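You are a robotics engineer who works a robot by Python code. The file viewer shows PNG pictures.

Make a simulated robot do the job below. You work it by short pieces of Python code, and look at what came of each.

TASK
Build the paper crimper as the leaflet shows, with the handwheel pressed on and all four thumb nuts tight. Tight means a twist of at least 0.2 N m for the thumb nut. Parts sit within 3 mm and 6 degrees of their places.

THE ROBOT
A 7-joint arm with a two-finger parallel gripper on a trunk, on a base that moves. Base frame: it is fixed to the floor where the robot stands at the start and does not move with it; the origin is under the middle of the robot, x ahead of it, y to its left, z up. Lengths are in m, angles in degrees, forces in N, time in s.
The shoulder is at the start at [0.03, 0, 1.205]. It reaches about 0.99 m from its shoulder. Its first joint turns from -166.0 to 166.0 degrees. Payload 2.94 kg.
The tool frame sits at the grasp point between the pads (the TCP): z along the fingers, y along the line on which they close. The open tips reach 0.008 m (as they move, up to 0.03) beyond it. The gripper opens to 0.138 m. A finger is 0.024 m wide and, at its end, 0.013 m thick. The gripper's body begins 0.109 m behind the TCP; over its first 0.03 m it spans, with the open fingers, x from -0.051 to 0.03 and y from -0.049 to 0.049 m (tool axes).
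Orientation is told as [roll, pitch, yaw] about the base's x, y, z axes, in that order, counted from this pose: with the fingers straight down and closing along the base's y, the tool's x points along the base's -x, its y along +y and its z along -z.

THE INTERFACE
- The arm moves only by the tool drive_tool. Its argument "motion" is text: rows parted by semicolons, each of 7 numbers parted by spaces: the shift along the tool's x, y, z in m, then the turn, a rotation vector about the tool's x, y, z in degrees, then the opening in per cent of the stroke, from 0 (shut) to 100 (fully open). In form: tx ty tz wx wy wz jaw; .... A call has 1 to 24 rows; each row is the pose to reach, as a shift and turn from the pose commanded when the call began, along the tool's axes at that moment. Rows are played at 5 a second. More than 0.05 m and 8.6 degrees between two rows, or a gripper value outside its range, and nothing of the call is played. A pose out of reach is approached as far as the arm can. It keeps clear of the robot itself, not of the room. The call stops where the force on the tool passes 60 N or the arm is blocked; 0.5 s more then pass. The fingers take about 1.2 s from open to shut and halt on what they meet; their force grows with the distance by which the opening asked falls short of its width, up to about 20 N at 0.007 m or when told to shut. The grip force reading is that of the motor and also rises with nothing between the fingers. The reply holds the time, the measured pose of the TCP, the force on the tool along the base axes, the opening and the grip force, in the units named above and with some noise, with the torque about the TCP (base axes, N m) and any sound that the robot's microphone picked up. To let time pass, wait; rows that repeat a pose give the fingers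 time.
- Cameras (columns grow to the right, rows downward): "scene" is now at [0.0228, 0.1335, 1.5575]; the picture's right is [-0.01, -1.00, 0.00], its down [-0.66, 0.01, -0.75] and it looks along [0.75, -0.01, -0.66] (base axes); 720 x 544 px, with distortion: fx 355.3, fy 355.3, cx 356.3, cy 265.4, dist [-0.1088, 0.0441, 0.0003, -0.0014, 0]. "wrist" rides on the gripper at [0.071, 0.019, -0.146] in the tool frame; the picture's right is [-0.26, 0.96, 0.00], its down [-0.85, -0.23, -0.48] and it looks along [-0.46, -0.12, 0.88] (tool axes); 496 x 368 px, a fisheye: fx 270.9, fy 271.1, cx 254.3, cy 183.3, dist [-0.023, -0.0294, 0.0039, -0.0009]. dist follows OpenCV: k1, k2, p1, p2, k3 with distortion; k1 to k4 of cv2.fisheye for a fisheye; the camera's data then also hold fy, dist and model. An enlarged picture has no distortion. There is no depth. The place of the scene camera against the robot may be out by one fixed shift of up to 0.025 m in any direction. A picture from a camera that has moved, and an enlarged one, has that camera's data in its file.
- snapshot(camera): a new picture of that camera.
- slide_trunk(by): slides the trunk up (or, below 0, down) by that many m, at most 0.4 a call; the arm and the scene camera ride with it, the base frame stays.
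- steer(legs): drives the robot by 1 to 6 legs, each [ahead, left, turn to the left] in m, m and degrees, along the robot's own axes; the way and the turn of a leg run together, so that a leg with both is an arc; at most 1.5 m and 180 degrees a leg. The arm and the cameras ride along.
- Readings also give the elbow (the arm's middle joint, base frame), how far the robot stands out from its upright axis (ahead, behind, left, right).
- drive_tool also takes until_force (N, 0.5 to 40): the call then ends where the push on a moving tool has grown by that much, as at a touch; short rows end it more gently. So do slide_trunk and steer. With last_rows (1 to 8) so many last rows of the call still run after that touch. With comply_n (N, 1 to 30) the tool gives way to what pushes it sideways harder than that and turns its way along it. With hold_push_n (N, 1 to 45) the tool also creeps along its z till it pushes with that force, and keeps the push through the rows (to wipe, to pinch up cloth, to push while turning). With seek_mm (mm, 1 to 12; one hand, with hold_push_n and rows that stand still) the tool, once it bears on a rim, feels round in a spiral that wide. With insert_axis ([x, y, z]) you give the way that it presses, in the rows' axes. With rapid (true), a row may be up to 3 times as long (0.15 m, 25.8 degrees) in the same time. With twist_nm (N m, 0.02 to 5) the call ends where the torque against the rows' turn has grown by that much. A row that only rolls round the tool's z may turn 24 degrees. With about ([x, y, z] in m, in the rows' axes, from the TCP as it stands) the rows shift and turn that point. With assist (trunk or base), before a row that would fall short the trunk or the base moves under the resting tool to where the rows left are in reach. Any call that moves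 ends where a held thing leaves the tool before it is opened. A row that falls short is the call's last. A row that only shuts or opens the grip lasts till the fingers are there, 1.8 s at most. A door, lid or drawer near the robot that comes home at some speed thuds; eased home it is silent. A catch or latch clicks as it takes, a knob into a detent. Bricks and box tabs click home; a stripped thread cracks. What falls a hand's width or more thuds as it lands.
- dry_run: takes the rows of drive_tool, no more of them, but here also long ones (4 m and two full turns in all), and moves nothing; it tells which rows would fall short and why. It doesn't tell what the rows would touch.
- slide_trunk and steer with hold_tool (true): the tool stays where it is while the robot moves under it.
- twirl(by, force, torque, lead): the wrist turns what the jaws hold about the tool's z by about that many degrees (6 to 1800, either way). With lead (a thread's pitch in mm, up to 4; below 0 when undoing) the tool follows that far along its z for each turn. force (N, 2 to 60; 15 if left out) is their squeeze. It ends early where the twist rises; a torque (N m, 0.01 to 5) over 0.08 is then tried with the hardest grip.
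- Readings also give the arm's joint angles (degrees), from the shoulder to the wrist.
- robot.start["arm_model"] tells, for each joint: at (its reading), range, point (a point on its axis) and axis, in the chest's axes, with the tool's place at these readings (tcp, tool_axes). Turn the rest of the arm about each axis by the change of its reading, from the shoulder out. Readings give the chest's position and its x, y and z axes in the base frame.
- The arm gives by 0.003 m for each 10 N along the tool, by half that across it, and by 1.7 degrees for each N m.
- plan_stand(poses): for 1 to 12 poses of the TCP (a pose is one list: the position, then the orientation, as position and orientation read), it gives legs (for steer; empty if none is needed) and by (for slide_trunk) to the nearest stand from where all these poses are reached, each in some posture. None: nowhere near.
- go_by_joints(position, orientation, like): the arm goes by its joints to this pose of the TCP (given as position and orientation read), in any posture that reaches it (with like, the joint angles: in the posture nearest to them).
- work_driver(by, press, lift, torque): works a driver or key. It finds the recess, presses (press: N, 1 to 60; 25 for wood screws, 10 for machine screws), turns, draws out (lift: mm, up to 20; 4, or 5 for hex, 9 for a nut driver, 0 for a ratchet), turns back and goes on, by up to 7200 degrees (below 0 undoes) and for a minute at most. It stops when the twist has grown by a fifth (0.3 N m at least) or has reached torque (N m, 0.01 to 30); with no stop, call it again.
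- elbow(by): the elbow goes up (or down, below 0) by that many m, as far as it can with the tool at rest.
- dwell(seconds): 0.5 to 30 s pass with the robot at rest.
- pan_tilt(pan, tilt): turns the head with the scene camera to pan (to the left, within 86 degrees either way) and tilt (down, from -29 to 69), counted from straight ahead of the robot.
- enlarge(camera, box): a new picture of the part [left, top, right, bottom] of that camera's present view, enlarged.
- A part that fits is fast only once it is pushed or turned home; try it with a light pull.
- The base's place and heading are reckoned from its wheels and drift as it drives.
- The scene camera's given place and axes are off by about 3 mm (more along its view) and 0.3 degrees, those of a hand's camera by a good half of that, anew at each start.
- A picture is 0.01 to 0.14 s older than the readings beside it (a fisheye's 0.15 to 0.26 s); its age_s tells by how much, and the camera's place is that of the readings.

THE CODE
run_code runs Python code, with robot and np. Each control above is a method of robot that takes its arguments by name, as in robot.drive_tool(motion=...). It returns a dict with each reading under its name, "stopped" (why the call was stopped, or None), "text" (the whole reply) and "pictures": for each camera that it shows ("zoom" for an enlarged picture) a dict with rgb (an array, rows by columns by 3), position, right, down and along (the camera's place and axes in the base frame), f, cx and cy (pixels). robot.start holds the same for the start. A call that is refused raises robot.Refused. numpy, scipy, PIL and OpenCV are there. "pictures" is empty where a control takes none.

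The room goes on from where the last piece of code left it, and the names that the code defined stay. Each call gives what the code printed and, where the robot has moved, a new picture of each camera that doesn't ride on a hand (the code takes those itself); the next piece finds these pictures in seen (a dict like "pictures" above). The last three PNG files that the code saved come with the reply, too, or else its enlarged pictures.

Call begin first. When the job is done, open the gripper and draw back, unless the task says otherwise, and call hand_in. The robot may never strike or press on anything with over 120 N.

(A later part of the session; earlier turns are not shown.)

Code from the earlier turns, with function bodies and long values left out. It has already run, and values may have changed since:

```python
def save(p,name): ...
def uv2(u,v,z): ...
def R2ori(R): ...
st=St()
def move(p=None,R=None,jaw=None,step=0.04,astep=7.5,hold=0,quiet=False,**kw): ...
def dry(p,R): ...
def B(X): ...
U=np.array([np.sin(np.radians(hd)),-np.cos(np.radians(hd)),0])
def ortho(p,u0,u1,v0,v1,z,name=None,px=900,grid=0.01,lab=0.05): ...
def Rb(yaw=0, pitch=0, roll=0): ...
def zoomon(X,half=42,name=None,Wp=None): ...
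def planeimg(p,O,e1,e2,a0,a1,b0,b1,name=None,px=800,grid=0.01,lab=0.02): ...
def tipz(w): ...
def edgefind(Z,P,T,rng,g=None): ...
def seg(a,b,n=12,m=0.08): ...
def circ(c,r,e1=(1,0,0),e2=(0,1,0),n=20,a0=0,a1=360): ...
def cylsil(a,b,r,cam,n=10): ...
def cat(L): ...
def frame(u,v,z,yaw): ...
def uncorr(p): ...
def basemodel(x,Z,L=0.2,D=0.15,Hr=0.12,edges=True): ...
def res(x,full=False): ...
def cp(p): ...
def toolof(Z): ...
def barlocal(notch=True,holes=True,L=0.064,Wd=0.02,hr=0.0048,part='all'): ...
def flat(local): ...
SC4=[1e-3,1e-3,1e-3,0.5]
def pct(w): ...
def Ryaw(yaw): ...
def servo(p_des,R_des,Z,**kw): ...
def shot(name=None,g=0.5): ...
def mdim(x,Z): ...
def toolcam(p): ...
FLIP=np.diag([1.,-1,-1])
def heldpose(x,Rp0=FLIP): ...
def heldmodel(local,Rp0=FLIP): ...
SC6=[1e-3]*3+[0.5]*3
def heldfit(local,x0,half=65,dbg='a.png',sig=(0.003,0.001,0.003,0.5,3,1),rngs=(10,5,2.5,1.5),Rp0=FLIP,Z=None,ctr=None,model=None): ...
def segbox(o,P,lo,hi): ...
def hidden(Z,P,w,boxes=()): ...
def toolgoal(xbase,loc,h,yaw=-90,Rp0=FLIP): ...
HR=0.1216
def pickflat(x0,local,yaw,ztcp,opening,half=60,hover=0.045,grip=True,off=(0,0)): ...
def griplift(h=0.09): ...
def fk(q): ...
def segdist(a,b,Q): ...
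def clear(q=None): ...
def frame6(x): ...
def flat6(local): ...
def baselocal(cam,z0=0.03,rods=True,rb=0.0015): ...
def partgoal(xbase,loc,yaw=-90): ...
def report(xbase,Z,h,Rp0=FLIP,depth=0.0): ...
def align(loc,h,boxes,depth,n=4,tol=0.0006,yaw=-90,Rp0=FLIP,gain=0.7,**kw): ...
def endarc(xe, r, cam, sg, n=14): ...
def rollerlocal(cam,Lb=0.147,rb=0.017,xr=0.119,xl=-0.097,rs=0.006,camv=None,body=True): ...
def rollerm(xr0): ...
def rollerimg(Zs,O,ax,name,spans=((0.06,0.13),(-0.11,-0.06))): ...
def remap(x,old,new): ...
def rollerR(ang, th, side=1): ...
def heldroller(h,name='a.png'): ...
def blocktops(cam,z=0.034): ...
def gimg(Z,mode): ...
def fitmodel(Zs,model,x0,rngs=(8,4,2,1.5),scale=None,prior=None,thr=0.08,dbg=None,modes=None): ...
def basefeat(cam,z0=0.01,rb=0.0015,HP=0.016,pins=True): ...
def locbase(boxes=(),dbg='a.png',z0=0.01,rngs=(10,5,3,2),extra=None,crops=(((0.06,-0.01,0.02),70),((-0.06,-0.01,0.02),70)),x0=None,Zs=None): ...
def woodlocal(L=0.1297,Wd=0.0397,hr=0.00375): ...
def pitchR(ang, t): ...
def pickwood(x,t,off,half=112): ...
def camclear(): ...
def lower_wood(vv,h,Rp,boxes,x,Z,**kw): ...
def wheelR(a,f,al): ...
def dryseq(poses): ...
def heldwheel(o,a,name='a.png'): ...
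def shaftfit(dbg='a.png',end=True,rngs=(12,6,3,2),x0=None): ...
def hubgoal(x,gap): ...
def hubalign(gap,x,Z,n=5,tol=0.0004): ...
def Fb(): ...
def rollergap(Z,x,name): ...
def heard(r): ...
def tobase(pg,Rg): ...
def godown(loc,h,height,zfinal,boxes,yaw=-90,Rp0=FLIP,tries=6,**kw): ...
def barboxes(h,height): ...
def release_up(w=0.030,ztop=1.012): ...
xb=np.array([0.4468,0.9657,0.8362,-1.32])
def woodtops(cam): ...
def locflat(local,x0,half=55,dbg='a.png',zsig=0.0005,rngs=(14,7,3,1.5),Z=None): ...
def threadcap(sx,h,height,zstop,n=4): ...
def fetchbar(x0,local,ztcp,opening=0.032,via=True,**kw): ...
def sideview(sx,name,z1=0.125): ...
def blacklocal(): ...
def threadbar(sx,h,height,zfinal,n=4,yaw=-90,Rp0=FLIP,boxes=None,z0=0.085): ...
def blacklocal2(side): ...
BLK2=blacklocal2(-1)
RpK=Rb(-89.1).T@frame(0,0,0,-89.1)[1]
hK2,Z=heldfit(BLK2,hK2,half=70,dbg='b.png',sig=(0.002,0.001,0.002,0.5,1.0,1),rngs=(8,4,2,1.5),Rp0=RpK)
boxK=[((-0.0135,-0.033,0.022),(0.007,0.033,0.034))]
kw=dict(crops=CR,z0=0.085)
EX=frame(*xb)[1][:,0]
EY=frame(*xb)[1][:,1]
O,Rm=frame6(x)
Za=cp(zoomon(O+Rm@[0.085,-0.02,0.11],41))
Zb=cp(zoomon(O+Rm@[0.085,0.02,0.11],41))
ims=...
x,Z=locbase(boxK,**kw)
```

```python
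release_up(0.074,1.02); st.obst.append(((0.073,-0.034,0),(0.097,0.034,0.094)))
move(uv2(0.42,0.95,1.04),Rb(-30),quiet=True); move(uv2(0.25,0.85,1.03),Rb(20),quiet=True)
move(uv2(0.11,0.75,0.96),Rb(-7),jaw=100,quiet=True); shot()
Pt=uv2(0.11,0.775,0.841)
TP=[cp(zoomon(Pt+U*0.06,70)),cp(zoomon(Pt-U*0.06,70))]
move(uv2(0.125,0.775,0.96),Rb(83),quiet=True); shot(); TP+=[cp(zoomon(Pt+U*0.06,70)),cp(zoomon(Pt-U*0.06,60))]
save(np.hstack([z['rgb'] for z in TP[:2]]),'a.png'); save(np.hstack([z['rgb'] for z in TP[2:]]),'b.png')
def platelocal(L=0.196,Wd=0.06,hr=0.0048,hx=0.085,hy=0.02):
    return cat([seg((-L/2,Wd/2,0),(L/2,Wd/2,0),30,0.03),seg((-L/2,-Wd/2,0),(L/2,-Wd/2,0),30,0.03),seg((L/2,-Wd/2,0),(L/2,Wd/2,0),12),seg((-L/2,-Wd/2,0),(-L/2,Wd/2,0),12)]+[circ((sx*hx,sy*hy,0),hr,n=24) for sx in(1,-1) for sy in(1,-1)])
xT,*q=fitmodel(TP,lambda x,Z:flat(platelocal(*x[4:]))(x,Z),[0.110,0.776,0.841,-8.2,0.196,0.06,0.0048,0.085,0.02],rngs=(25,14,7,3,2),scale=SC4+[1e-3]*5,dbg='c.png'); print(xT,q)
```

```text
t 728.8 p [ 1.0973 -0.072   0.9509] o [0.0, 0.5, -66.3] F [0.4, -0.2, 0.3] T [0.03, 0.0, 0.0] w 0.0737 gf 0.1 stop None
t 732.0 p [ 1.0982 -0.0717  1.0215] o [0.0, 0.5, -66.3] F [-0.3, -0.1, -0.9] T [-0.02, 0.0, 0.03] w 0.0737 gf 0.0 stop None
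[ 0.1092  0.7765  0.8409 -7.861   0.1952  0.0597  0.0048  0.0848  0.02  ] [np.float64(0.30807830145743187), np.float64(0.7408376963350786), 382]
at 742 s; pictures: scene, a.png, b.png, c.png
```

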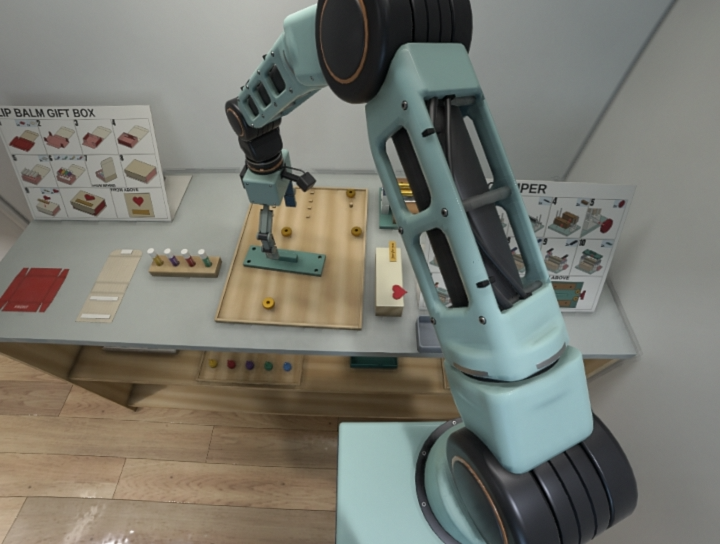

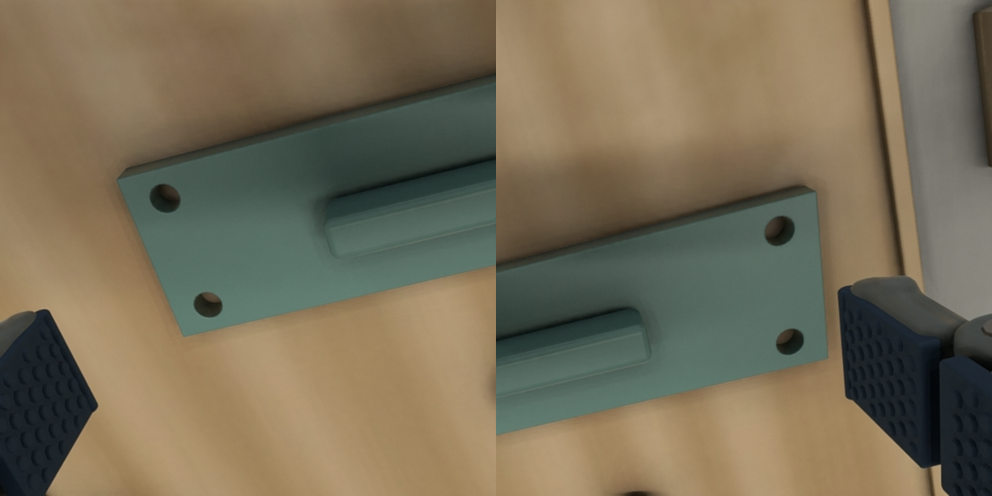

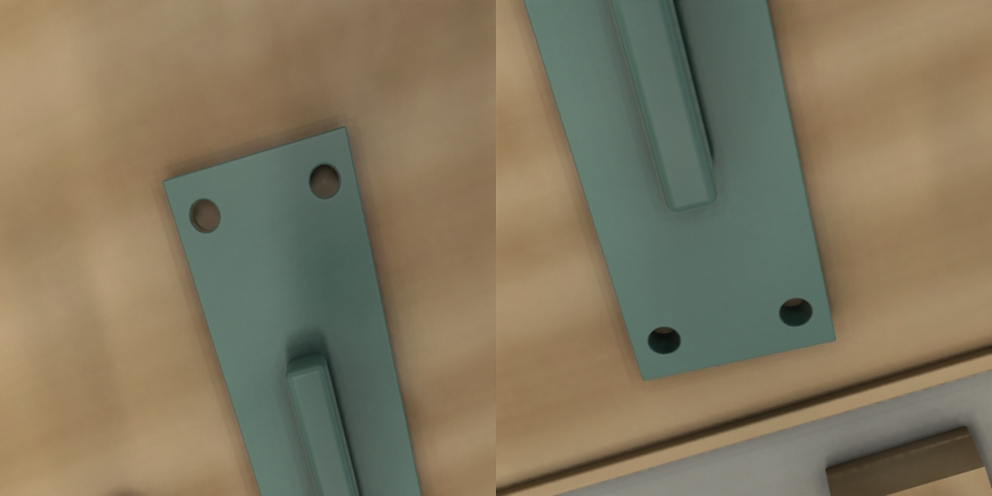

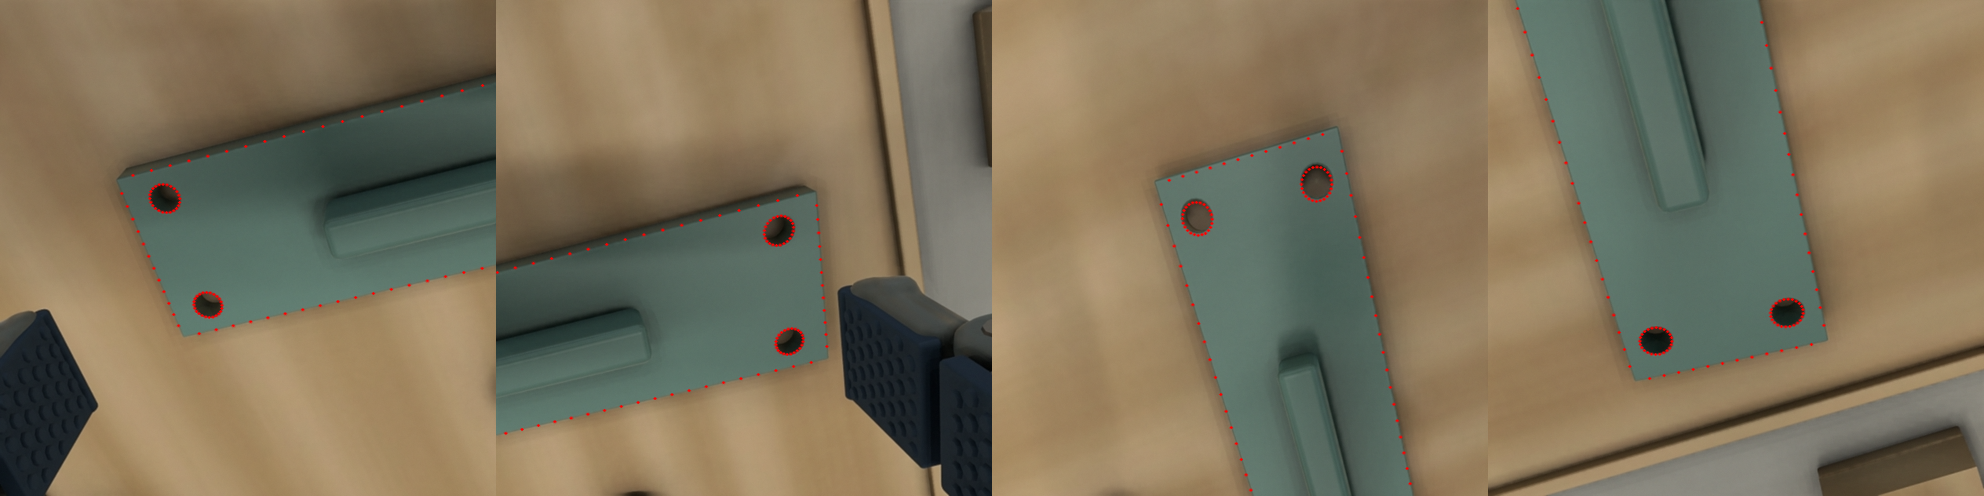

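```python
PL=platelocal(L=0.1956,Wd=0.0597)
xT1,*q=fitmodel(TP[:2],flat(PL),xT[:4],rngs=(4,2,1.5),scale=SC4); print(xT1,q)
O,Rm=frame(*xT1)
a=planeimg(TP[0],O+Rm@[0,-0.007,0],Rm[:,0],Rm[:,2],0.0,0.05,-0.005,0.03,px=600,grid=0.005,lab=0.01)
b=planeimg(TP[0],O+Rm@[0,-0.02985,0],Rm[:,0],Rm[:,2],0.055,0.105,-0.02,0.015,px=600,grid=0.005,lab=0.01)
save(np.hstack([a,b]),'a.png')
```

```text
[ 0.1092  0.7767  0.8406 -7.9088] [np.float64(0.11752536750390122), np.float64(0.9842931937172775), 191]
Traceback (most recent call last):
  File "code116", line 7, in <module>
    save(np.hstack([a,b]),'a.png')
         ~~~~~~~~~^^^^^^^
ValueError: all the input array dimensions except for the concatenation axis must match exactly, but along dimension 0, the array at index 0 has size 419 and the array at index 1 has size 420
at 742 s; pictures: none, as the robot has not moved
```

```python
save(np.hstack([a[:419],b[:419]]),'a.png')
```

```text
at 742 s; pictures: a.png
```

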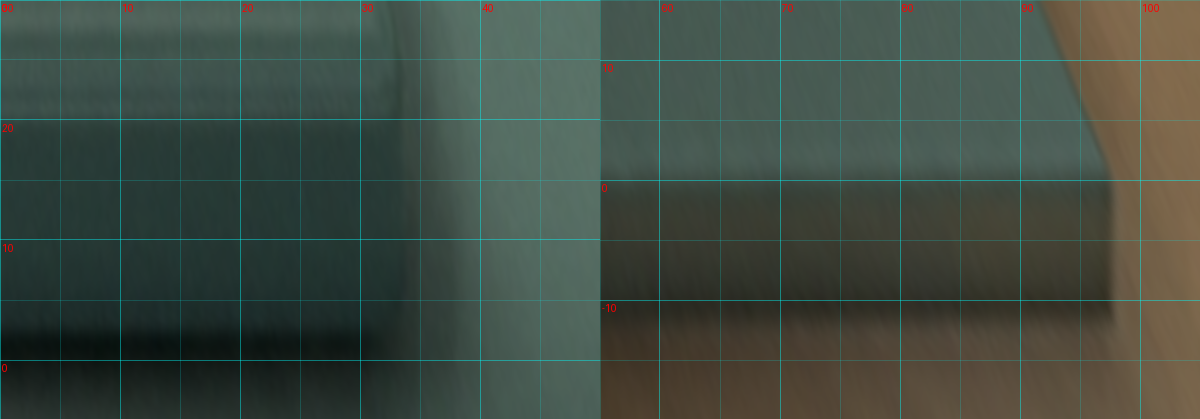

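```python
def platecrops(O,Rm): return [cp(zoomon(O+Rm@[0.08,0,0],66)),cp(zoomon(O+Rm@[-0.08,0,0],50))]
def locplate(x0):
    shot(); O,Rm=frame(*x0); Zs=platecrops(O,Rm); P,T=PL; h=hidden(Zs[0],O+P@Rm.T,st.r['gripper_width'],[((-0.036,-0.008,(st.p[2]-O[2])-0.021),(0.036,0.008,st.p[2]-O[2]))])
    x,*q=fitmodel(Zs,flat((P[~h],T[~h])),x0,rngs=(12,6,3,1.5),scale=SC4,dbg='a.png',prior=lambda y:[(y[2]-0.8407)/0.0005]); print('fit',x,np.round(q,2)); return x,Zs[0]
xT=xT1.copy()
move(uv2(xT[0],xT[1],0.905),Rb(xT[3]+90),jaw=pct(0.032),step=0.012,hold=3,quiet=True)
xT,Z=locplate(xT)
servo(uv2(xT[0],xT[1],xT[2]+0.055),Rb(xT[3]+90),Z,step=0.005,quiet=True); xT,Z=locplate(xT)
r=servo(uv2(xT[0],xT[1],xT[2]+0.0335),Rb(xT[3]+90),Z,step=0.003,until_force=4); xT,Z=locplate(xT)
pt,Rt=toolof(Z); O,Rm=frame(*xT); print(Rm.T@(pt-O)*1000)
hT=np.r_[Rt.T@(O-pt),0,0,0]; hT[1]=0.0003
def heldplate(h,dbg='b.png'):
    shot(); o,Rp=heldpose(h); Zs=platecrops(st.p+st.R@o,st.R@Rp); P,T=PL; pt,Rt=toolof(Zs[0])
    hh=hidden(Zs[0],pt+(o+P@Rp.T)@Rt.T,st.r['gripper_width'],[((-0.036,-0.008,h[2]-0.021),(0.036,0.008,h[2]))])
    x,*q=fitmodel([toolcam(z) for z in Zs],heldmodel((P[~hh],T[~hh])),h,rngs=(8,4,2,1.5),scale=SC6,dbg=dbg,prior=lambda y:(y-h)/np.array([0.002,0.001,0.002,0.5,2,1]))
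    print('held',x[:3]*1000,x[3:],np.round(q,2)); return x
if not r['stopped']:
    griplift(0.10); hT=heldplate(hT); print(st.r['mean force'])
```

```text
fit [ 0.1091  0.7762  0.8413 -8.0544] [  0.29   0.75 125.  ]
fit [ 0.1097  0.7756  0.8405 -7.9647] [  0.25   0.76 124.  ]
t 747.7 p [0.7492 0.2286 0.8739] o [-0.1, 0.4, 107.0] F [-0.5, -0.2, 0.2] T [0.0, -0.02, -0.03] w 0.032 gf 0.0 stop None
fit [ 0.1089  0.7759  0.8408 -7.8057] [  0.27   0.65 123.  ]
[ 0.6527 -0.0517 33.3008]
t 749.3 p [0.7492 0.2287 0.8743] o [-0.1, 0.4, 107.0] F [0.8, -0.8, 0.2] T [0.05, 0.03, 0.03] w 0.0138 gf 20.0 stop None
t 752.1 p [0.7496 0.2278 0.9755] o [0.0, 0.4, 107.0] F [0.2, 0.2, -4.2] T [-0.03, 0.02, 0.01] w 0.0138 gf 19.5 stop None
held [-0.53    0.3198 32.6338] [-0.1151 -0.0713  0.0321] [  0.13   0.83 112.  ]
[-0.25, -0.14, -4.12]
at 753 s; pictures: scene, a.png, b.png
```

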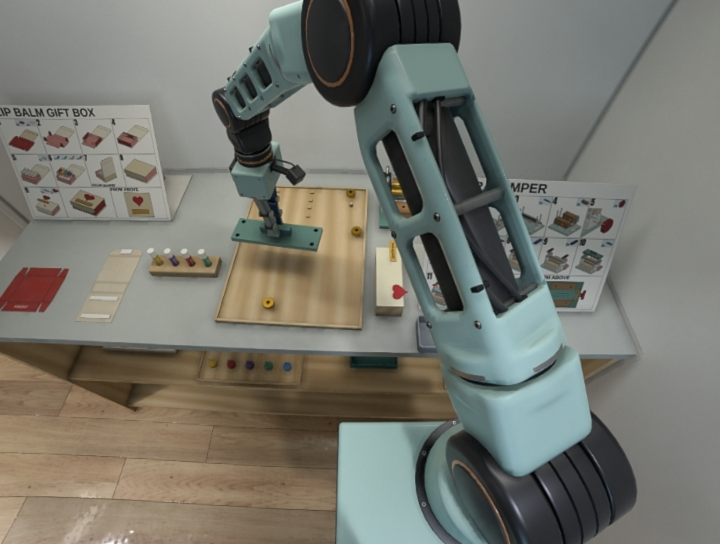

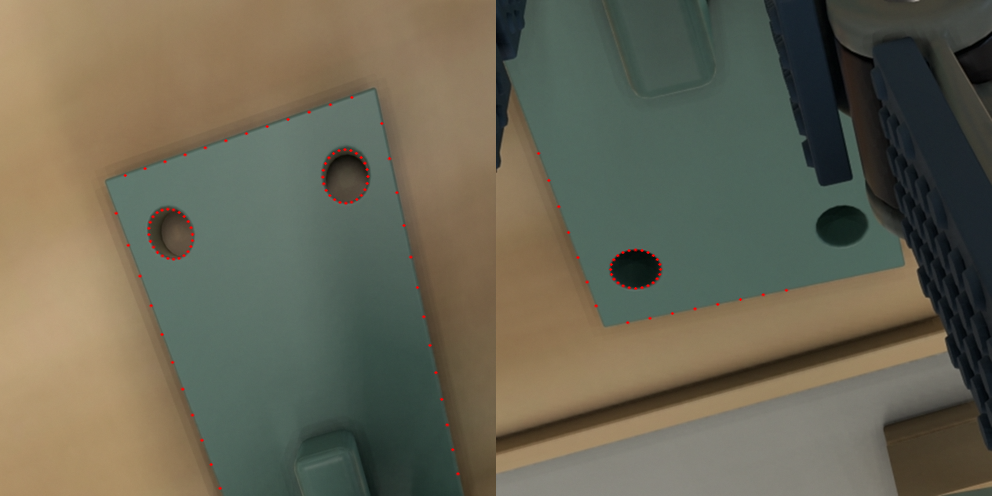

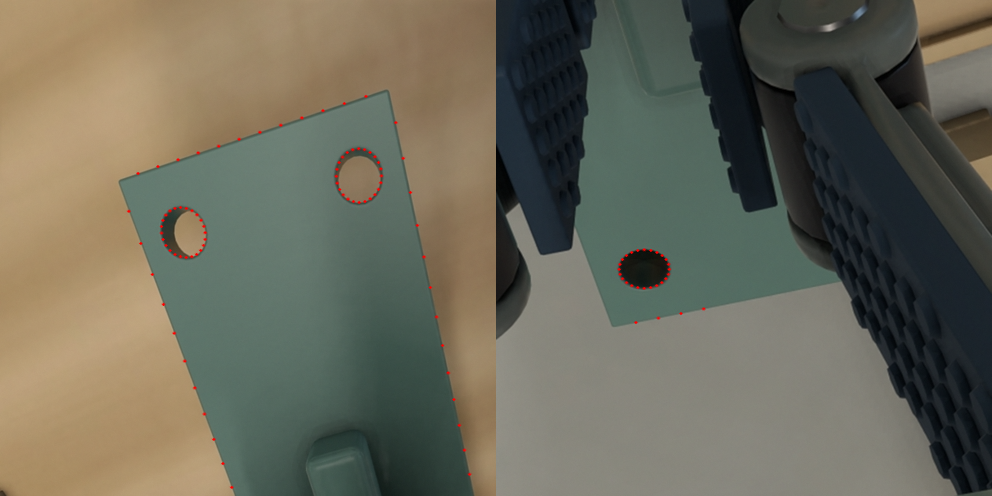

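```python
HT=0.012
pg,Rg=toolgoal(xb,(0,0,HR+HT+0.010),hT,0); print(B(pg),R2ori(Rg),dry(pg,Rg))
move(uv2(0.18,0.85,1.035),Rg,step=0.025,quiet=True); move(uv2(0.29,0.93,1.035),step=0.025,quiet=True); move(pg+[0,0,0.02],step=0.02,quiet=True); move(pg,step=0.005,until_force=4)
boxT=[((-0.0995,-0.030,0.032),(0.098,0.031,0.045)),((-0.036,-0.008,0.012),(0.036,0.008,0.033))]
CT=(((0.07,-0.045,0.03),75),((-0.05,-0.06,0.02),60),((0.07,0.055,0.02),60))
x,Z=locbase(boxT,crops=CT,z0=0.095); report(x,Z,hT,FLIP,HT); save(st.W,'c.png')
O,Rm=frame6(x); Zh=cp(zoomon(O+Rm@[0.085,0,HR+0.01],48,'b.png'))
```

```text
[0.4473 0.9659 1.0124] [ -0.115    0.0714 113.712 ] every row is in reach
t 759.7 p [1.0649 0.0034 1.0109] o [0.0, -0.1, 113.5] F [0.7, -0.1, -5.4] T [0.0, 0.02, -0.01] w 0.0138 gf 19.7 stop None
base [ 0.4466  0.9651  0.8362 -1.2682 -0.0031  0.0074] d [-0.2213 -0.6152  0.0221] [ 0.06  1.   25.  ]
part in base mm [ -0.365    0.3767 130.0115] rpy [-0.1298  0.1254 -0.1393]
at 760 s; pictures: scene, a.png, c.png, b.png
```

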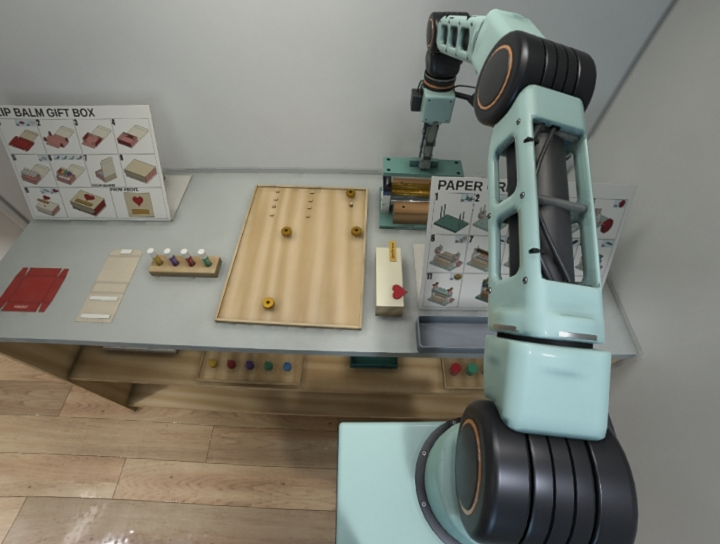

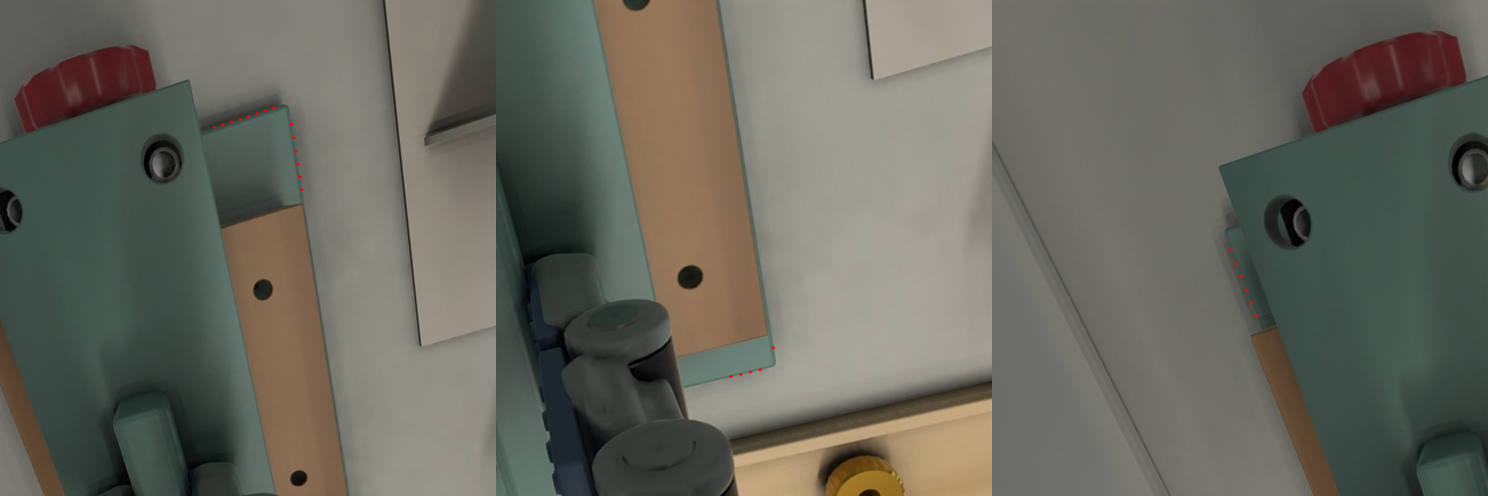

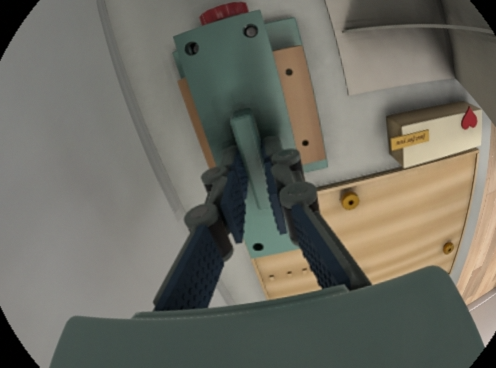

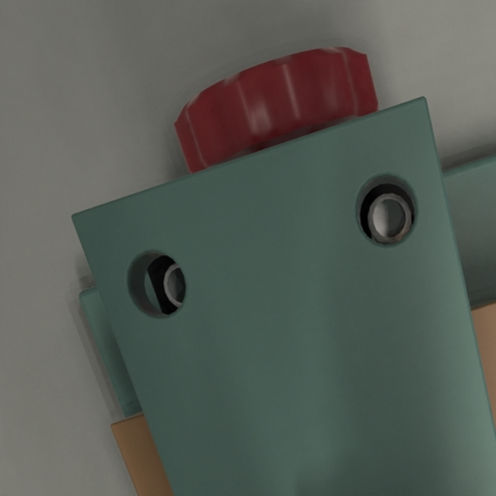

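```python
print(st.p, B(st.p), st.r.keys())
```

```text
[1.0648 0.0035 1.0108] [0.4468 0.9665 1.0108] dict_keys(['stopped', 'text', 't', 'position', 'orientation', 'wrist_force', 'mean force', 'wrist_torque', 'gripper_width', 'finger_force', 'joint angles', 'elbow', 'trunk travel left (down, up)', 'robot x, y, heading', 'stands out', 'chest position', 'chest axes', 'head pan, tilt', 'pictures'])
at 760 s; pictures: none, as the robot has not moved
```

```python
x,Z,pos=align((0,0,HR+HT+0.003),hT,boxT,HT,yaw=0,crops=CT,z0=0.095)
print(Fb()); W=shot('w.png')
```

```text
base [ 0.4466  0.9651  0.8362 -1.2703 -0.002   0.0045] d [-0.1646 -0.6166  0.0259] [ 0.05  1.   25.  ]
part in base mm [ -0.3655   0.3589 130.0076] rpy [-0.1295  0.1278 -0.1372]
base [ 0.4463  0.9651  0.8366 -1.3291 -0.0061  0.0039] d [-0.4604 -0.5695  0.3873] [ 0.08  1.   25.  ]
part in base mm [  0.6684   0.2318 124.7562] rpy [-0.1225  0.1341 -0.1842]
base [ 0.4466  0.9661  0.8365 -1.3739 -0.0188  0.0271] d [-0.1894  0.39    0.3346] [ 0.15  1.   26.  ]
part in base mm [  0.1792   0.1124 124.918 ] rpy [ 0.1087 -0.1423  0.1016]
[ 0.1  -0.02 -4.25]
at 764 s; pictures: scene, a.png, w.png
```

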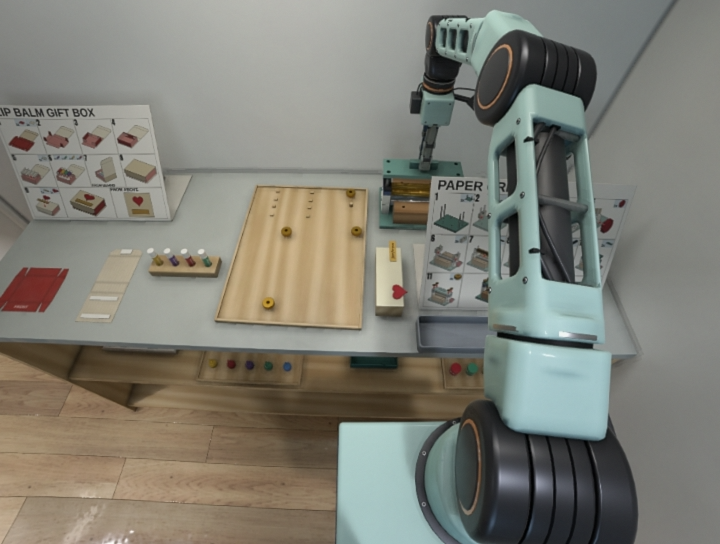

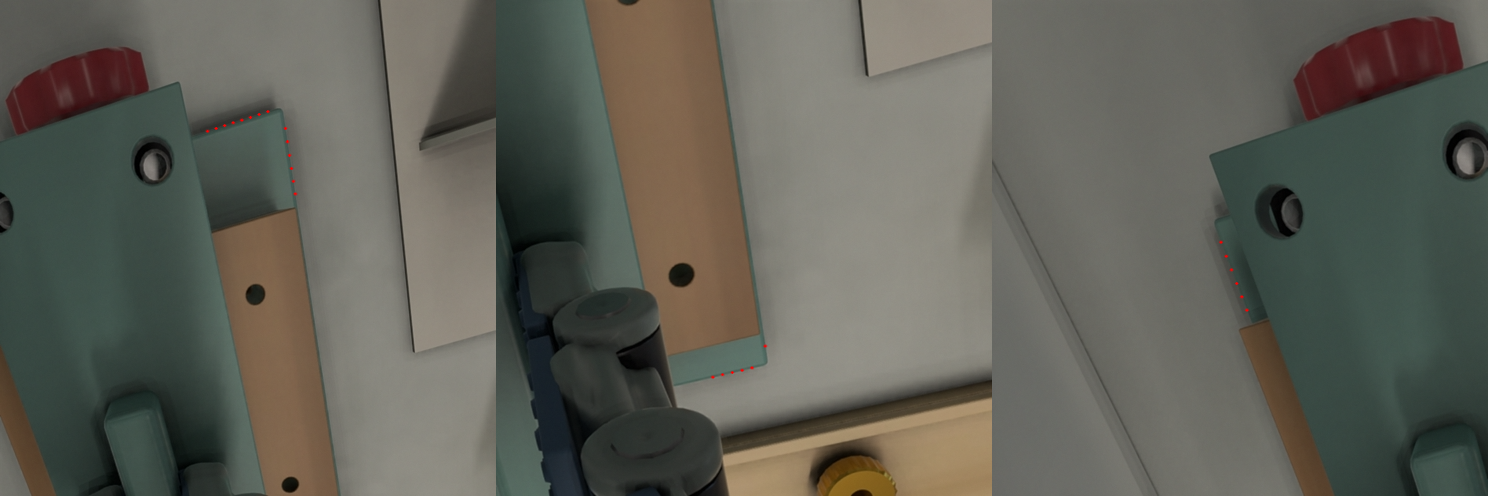

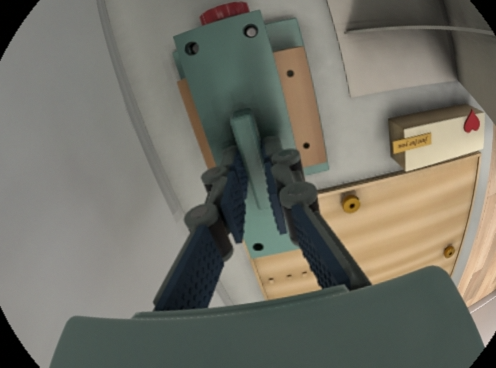

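```python
r=move(st.cp+[0,0,-0.016],step=0.0015,until_force=3)
x,Z=locbase(boxT,crops=CT,z0=0.095); pos,Rw=report(x,Z,hT,FLIP,HT); print(Fb(), st.r['wrist_torque'])
```

```text
t 766.2 p [1.0636 0.0022 0.9897] o [-0.2, 0.2, 113.8] F [0.2, -0.4, -4.1] T [-0.01, -0.01, 0.01] w 0.0138 gf 20.1 stop None
base [ 0.4475  0.9656  0.8363 -1.3138 -0.0112  0.016 ] d [ 0.7165 -0.0904  0.0659] [ 0.09  1.   27.  ]
part in base mm [ -0.5158  -0.5768 108.952 ] rpy [ 0.1806 -0.1961  0.1075]
[-0.14 -0.4  -3.91] [0.0, 0.0, 0.05]
at 767 s; pictures: scene, a.png
```

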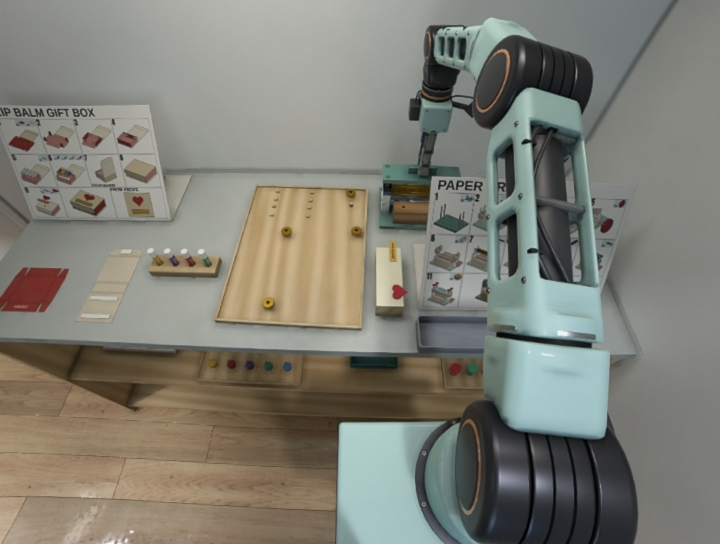

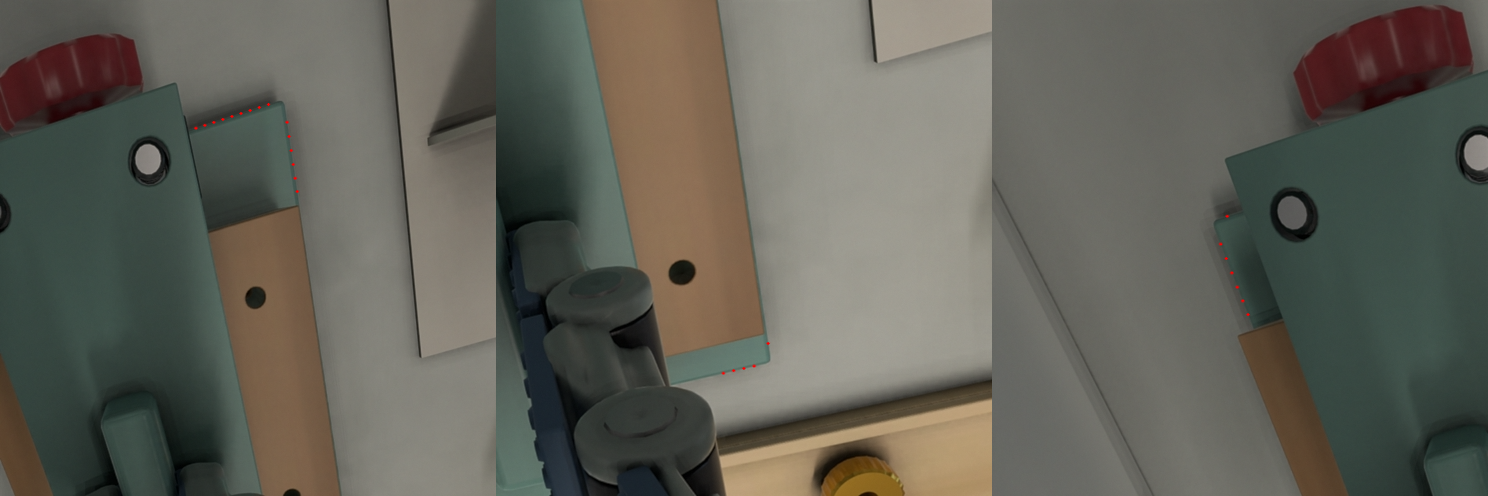

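```python
ok=godown((0,0),hT,HT,0.093,boxT,0,FLIP,tries=3,crops=CT,z0=0.095); print(ok)
x,Z=locbase(boxT,crops=CT,z0=0.095); pos,Rw=report(x,Z,hT,FLIP,HT); print(Fb(), st.r['wrist_torque'])
```

```text
base [ 0.4475  0.9656  0.8362 -1.31   -0.01    0.0126] d [ 0.6734 -0.1491 -0.0436] [ 0.1  1.  27. ]
part in base mm [ -0.5179  -0.491  109.0655] rpy [ 0.1821 -0.1914  0.1051]
[ 0.43  0.12 -4.43]
!! stopped in row 4: the force on the tool changed by as much as was asked; the commanded pose now lies on the row's line, as far along as the tool got []
t 769.4 p [1.0657 0.002  0.982 ] o [-0.3, 0.3, 113.8] F [-0.4, 0.6, -1.9] T [-0.01, 0.01, 0.0] w 0.0138 gf 19.5 stop stopped in row 4: the force on the tool changed by as much as was asked; the commanded pose now lies on the row's line, as far along as the tool got
base [ 0.4472  0.9654  0.8361 -1.3079  0.0256 -0.0434] d [ 0.4085 -0.2737 -0.1009] [ 0.23  0.94 64.  ]
part in base mm [  0.8443   0.975  101.2071] rpy [ 0.091  -0.204   0.0937]
[-0.23 -0.69 -2.53]
!! stopped in row 12: the force on the tool changed by as much as was asked; the commanded pose now lies on the row's line, as far along as the tool got []
t 773.5 p [1.0629 0.0033 0.974 ] o [-0.3, 0.2, 113.8] F [0.9, 0.1, -2.3] T [-0.12, -0.06, 0.04] w 0.0138 gf 19.2 stop stopped in row 12: the force on the tool changed by as much as was asked; the commanded pose now lies on the row's line, as far along as the tool got
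base [ 0.4463  0.965   0.8363 -1.3439  0.0636 -0.0326] d [-0.5102 -0.7039  0.0616] [ 0.29  0.78 96.  ]
part in base mm [ 0.1301 -0.4359 92.9932] rpy [ 0.1141 -0.1748  0.1086]
[-0.11  0.16 -2.39]
True
base [ 0.4463  0.965   0.8363 -1.3429  0.0647 -0.0366] d [-0.5039 -0.7005  0.0768] [ 0.29  0.78 96.  ]
part in base mm [ 0.1303 -0.4376 92.978 ] rpy [ 0.113  -0.1708  0.1076]
[ 0.04  0.24 -2.79] [0.04, 0.01, 0.04]
at 775 s; pictures: scene, a.png
```

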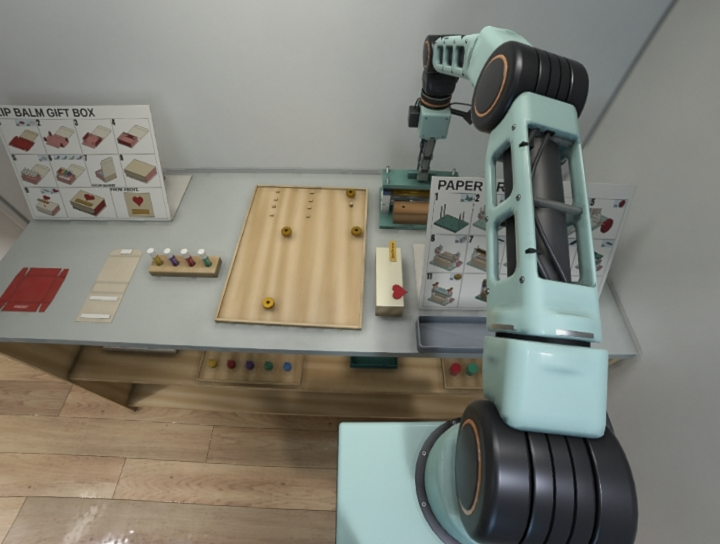

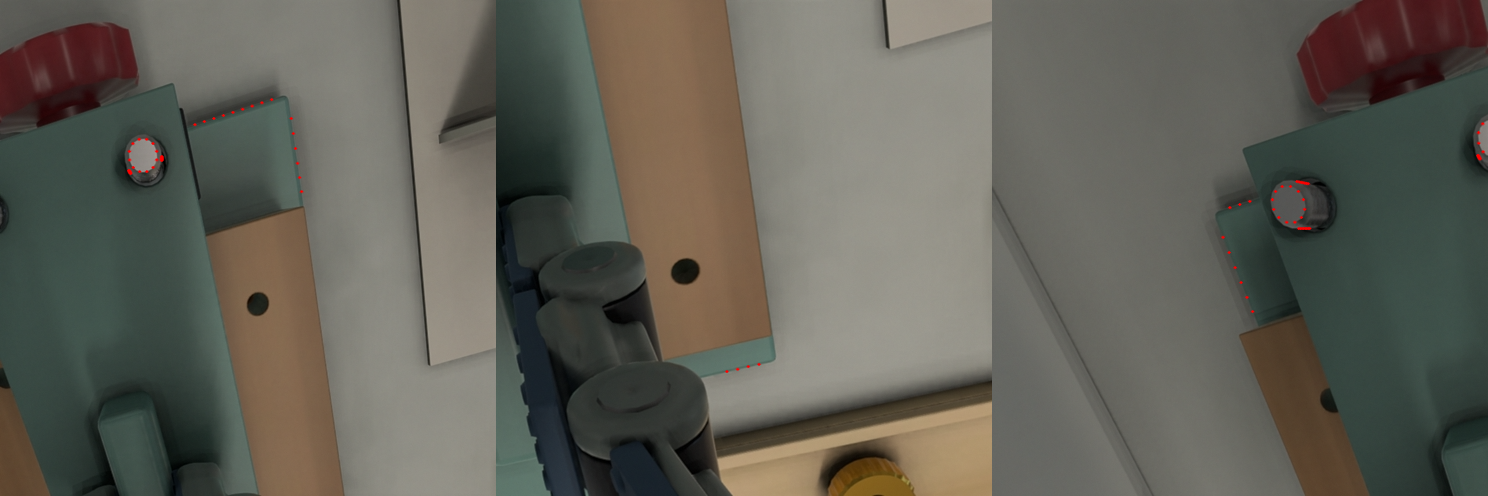

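```python
r=move(st.cp+[0,0,-0.005],step=0.0005,until_force=7)
x,Z=locbase(boxT,crops=CT,z0=0.095); pos,Rw=report(x,Z,hT,FLIP,HT); print(Fb(), st.r['wrist_torque'])
```

```text
!! stopped in row 10: the force on the tool changed by as much as was asked; the commanded pose now lies on the row's line, as far along as the tool got []
t 777.2 p [1.0629 0.0034 0.974 ] o [-0.3, 0.2, 113.8] F [0.2, -0.6, -3.0] T [0.07, 0.02, -0.03] w 0.0138 gf 20.0 stop stopped in row 10: the force on the tool changed by as much as was asked; the commanded pose now lies on the row's line, as far along as the tool got
base [ 0.4462  0.965   0.8363 -1.3475  0.0675 -0.016 ] d [-0.6216 -0.6901  0.0629] [ 0.27  0.78 96.  ]
part in base mm [ 0.048  -0.4465 93.0069] rpy [ 0.109  -0.1753  0.1137]
[ 0.11 -0.02 -2.37] [0.04, -0.01, 0.01]
at 778 s; pictures: scene, a.png
```

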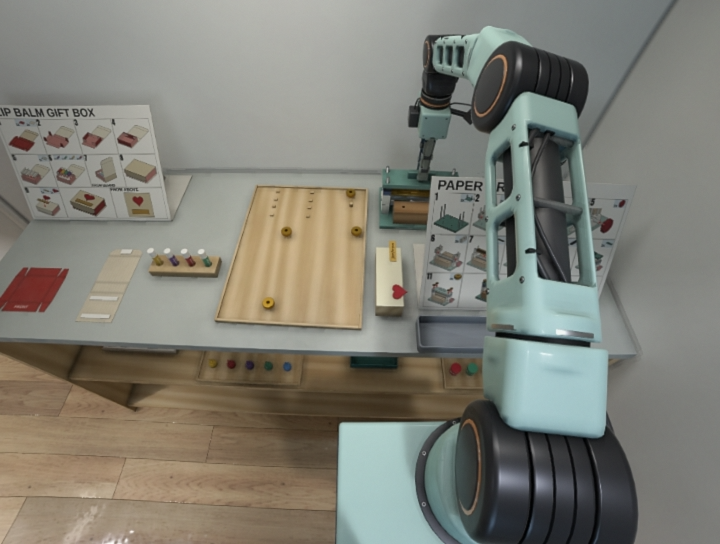

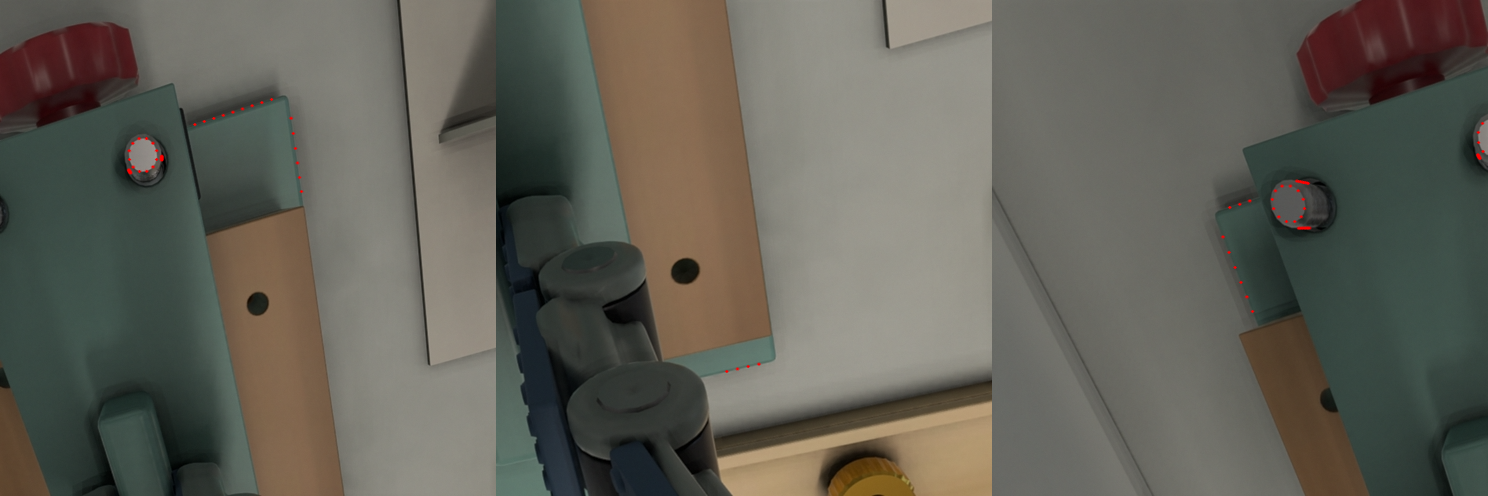

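```python
r=release_up(0.032,1.045)
W=shot('w.png'); O,Rm=frame(*xb)
Z1=cp(zoomon(O+Rm@[0.085,0,0.11],42,'a.png')); Z2=cp(zoomon(O+Rm@[-0.085,0,0.11],42,'b.png'))
print(clear())
```

```text
t 778.3 p [1.0636 0.0037 0.9745] o [-0.3, 0.2, 113.8] F [0.9, 0.0, 0.4] T [-0.01, -0.02, 0.03] w 0.0316 gf 0.1 stop None
t 781.7 p [1.0628 0.0028 1.0439] o [-0.3, 0.2, 113.8] F [0.5, 0.3, 0.4] T [0.0, 0.02, 0.0] w 0.0316 gf 0.2 stop None
{'upper': np.float64(0.342), 'fore': np.float64(0.253), 'hand': np.float64(0.162), 'cam': np.float64(0.184), 'wrist': array([0.444, 0.964, 1.315]), 'elbow': array([0.466, 0.618, 1.374])}
at 782 s; pictures: scene, w.png, a.png, b.png
```

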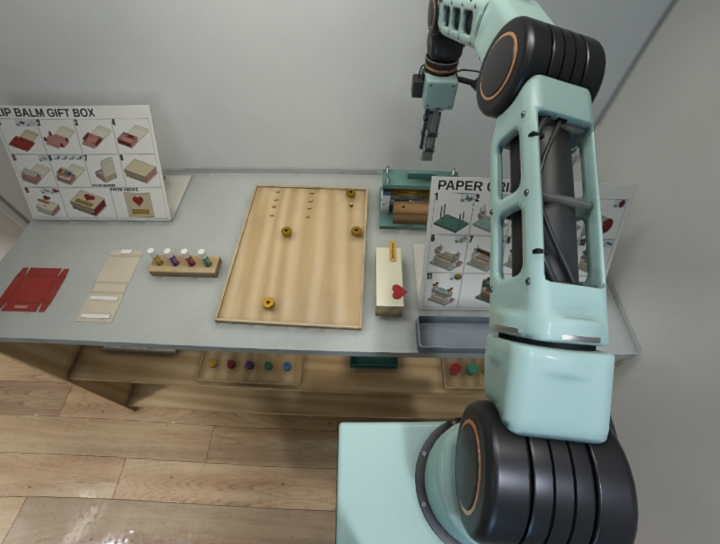

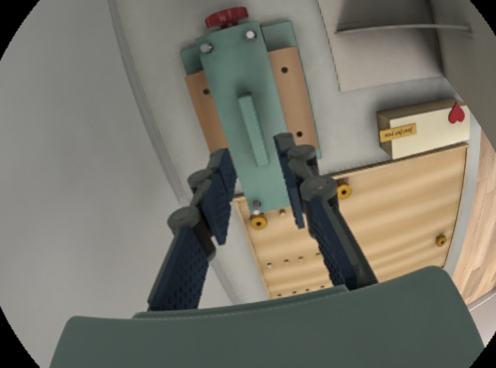

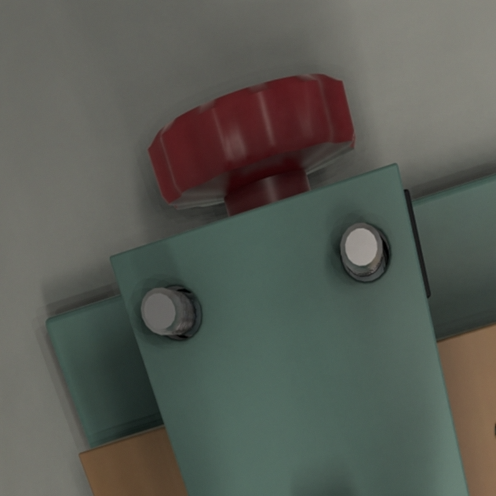

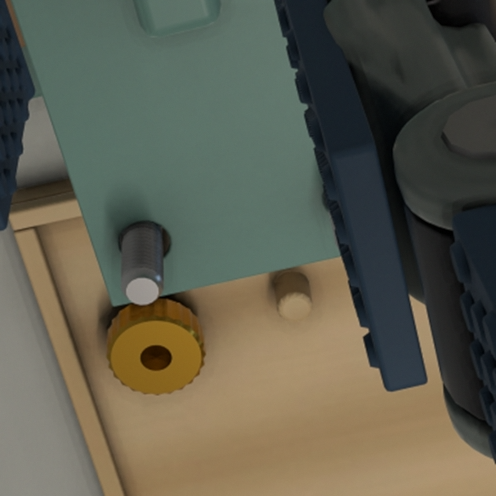

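```python
move(uv2(0.36,0.945,1.045),quiet=True); move(uv2(0.25,0.90,1.045),Rb(45),quiet=True)
move(uv2(0.103,0.861,0.96),Rb(0),jaw=pct(0.05))
W=shot('w.png'); Z=cp(zoomon(uv2(0.103,0.861,0.84),30,'a.png')); print(st.r['joint angles'])
p=robot.enlarge(camera='scene',box=[415,170,645,330])['pictures']['zoom']; save(p,'b.png')
```

```text
t 787.2 p [0.8229 0.2718 0.9621] o [0.0, 0.2, 25.2] F [0.3, 0.4, 0.4] T [0.02, 0.01, -0.01] w 0.0494 gf 0.0 stop None
[-30.2, 62.0, -1.5, 54.4, 1.6, 63.8, 29.7]
at 788 s; pictures: scene, w.png, a.png, b.png
```

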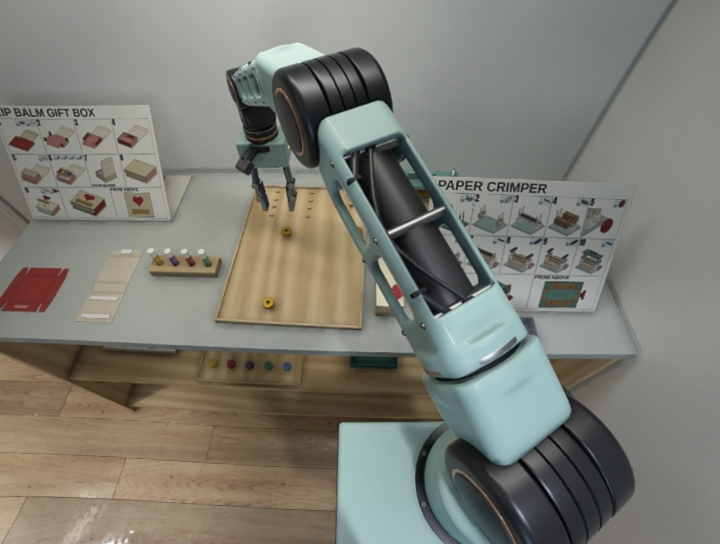

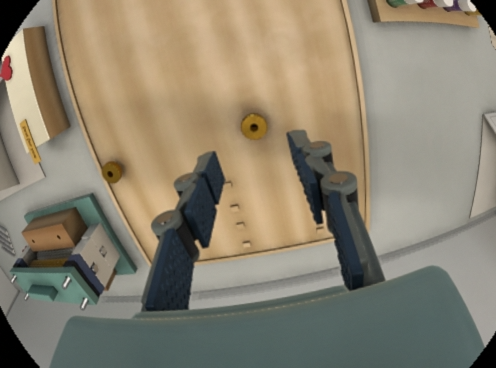

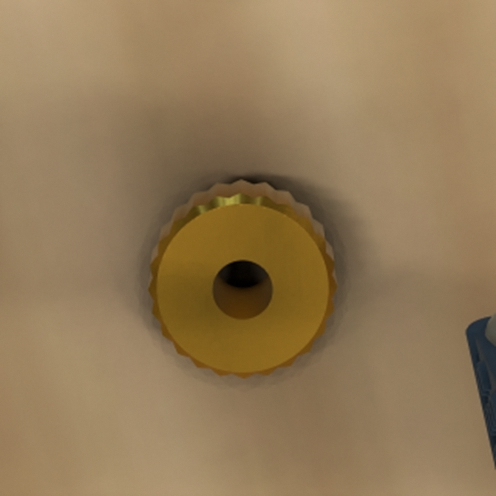

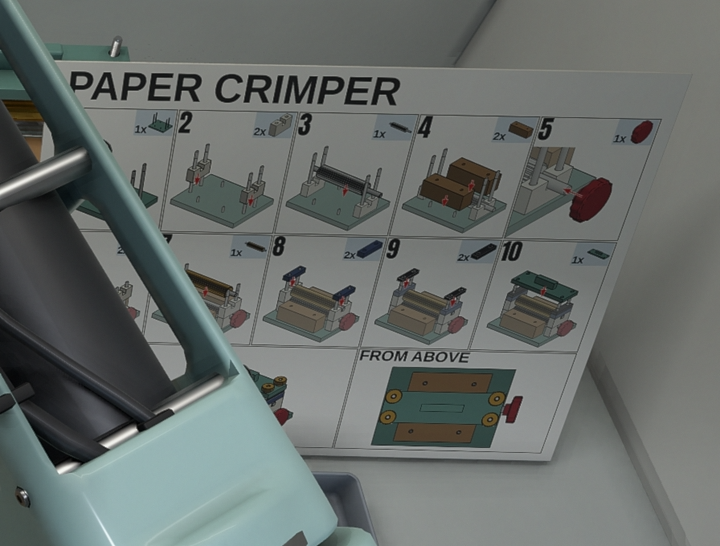

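```python
Z2=cp(zoomon(uv2(0.285,0.869,0.838),20,'a.png'))
p=robot.enlarge(camera='scene',box=[253,292,283,315])['pictures']['zoom']; save(p,'b.png')
ortho(cp(W),0.0,0.7,0.8,1.3,0.8247,'c.png')
```

```text
at 788 s; pictures: a.png, b.png, c.png
```

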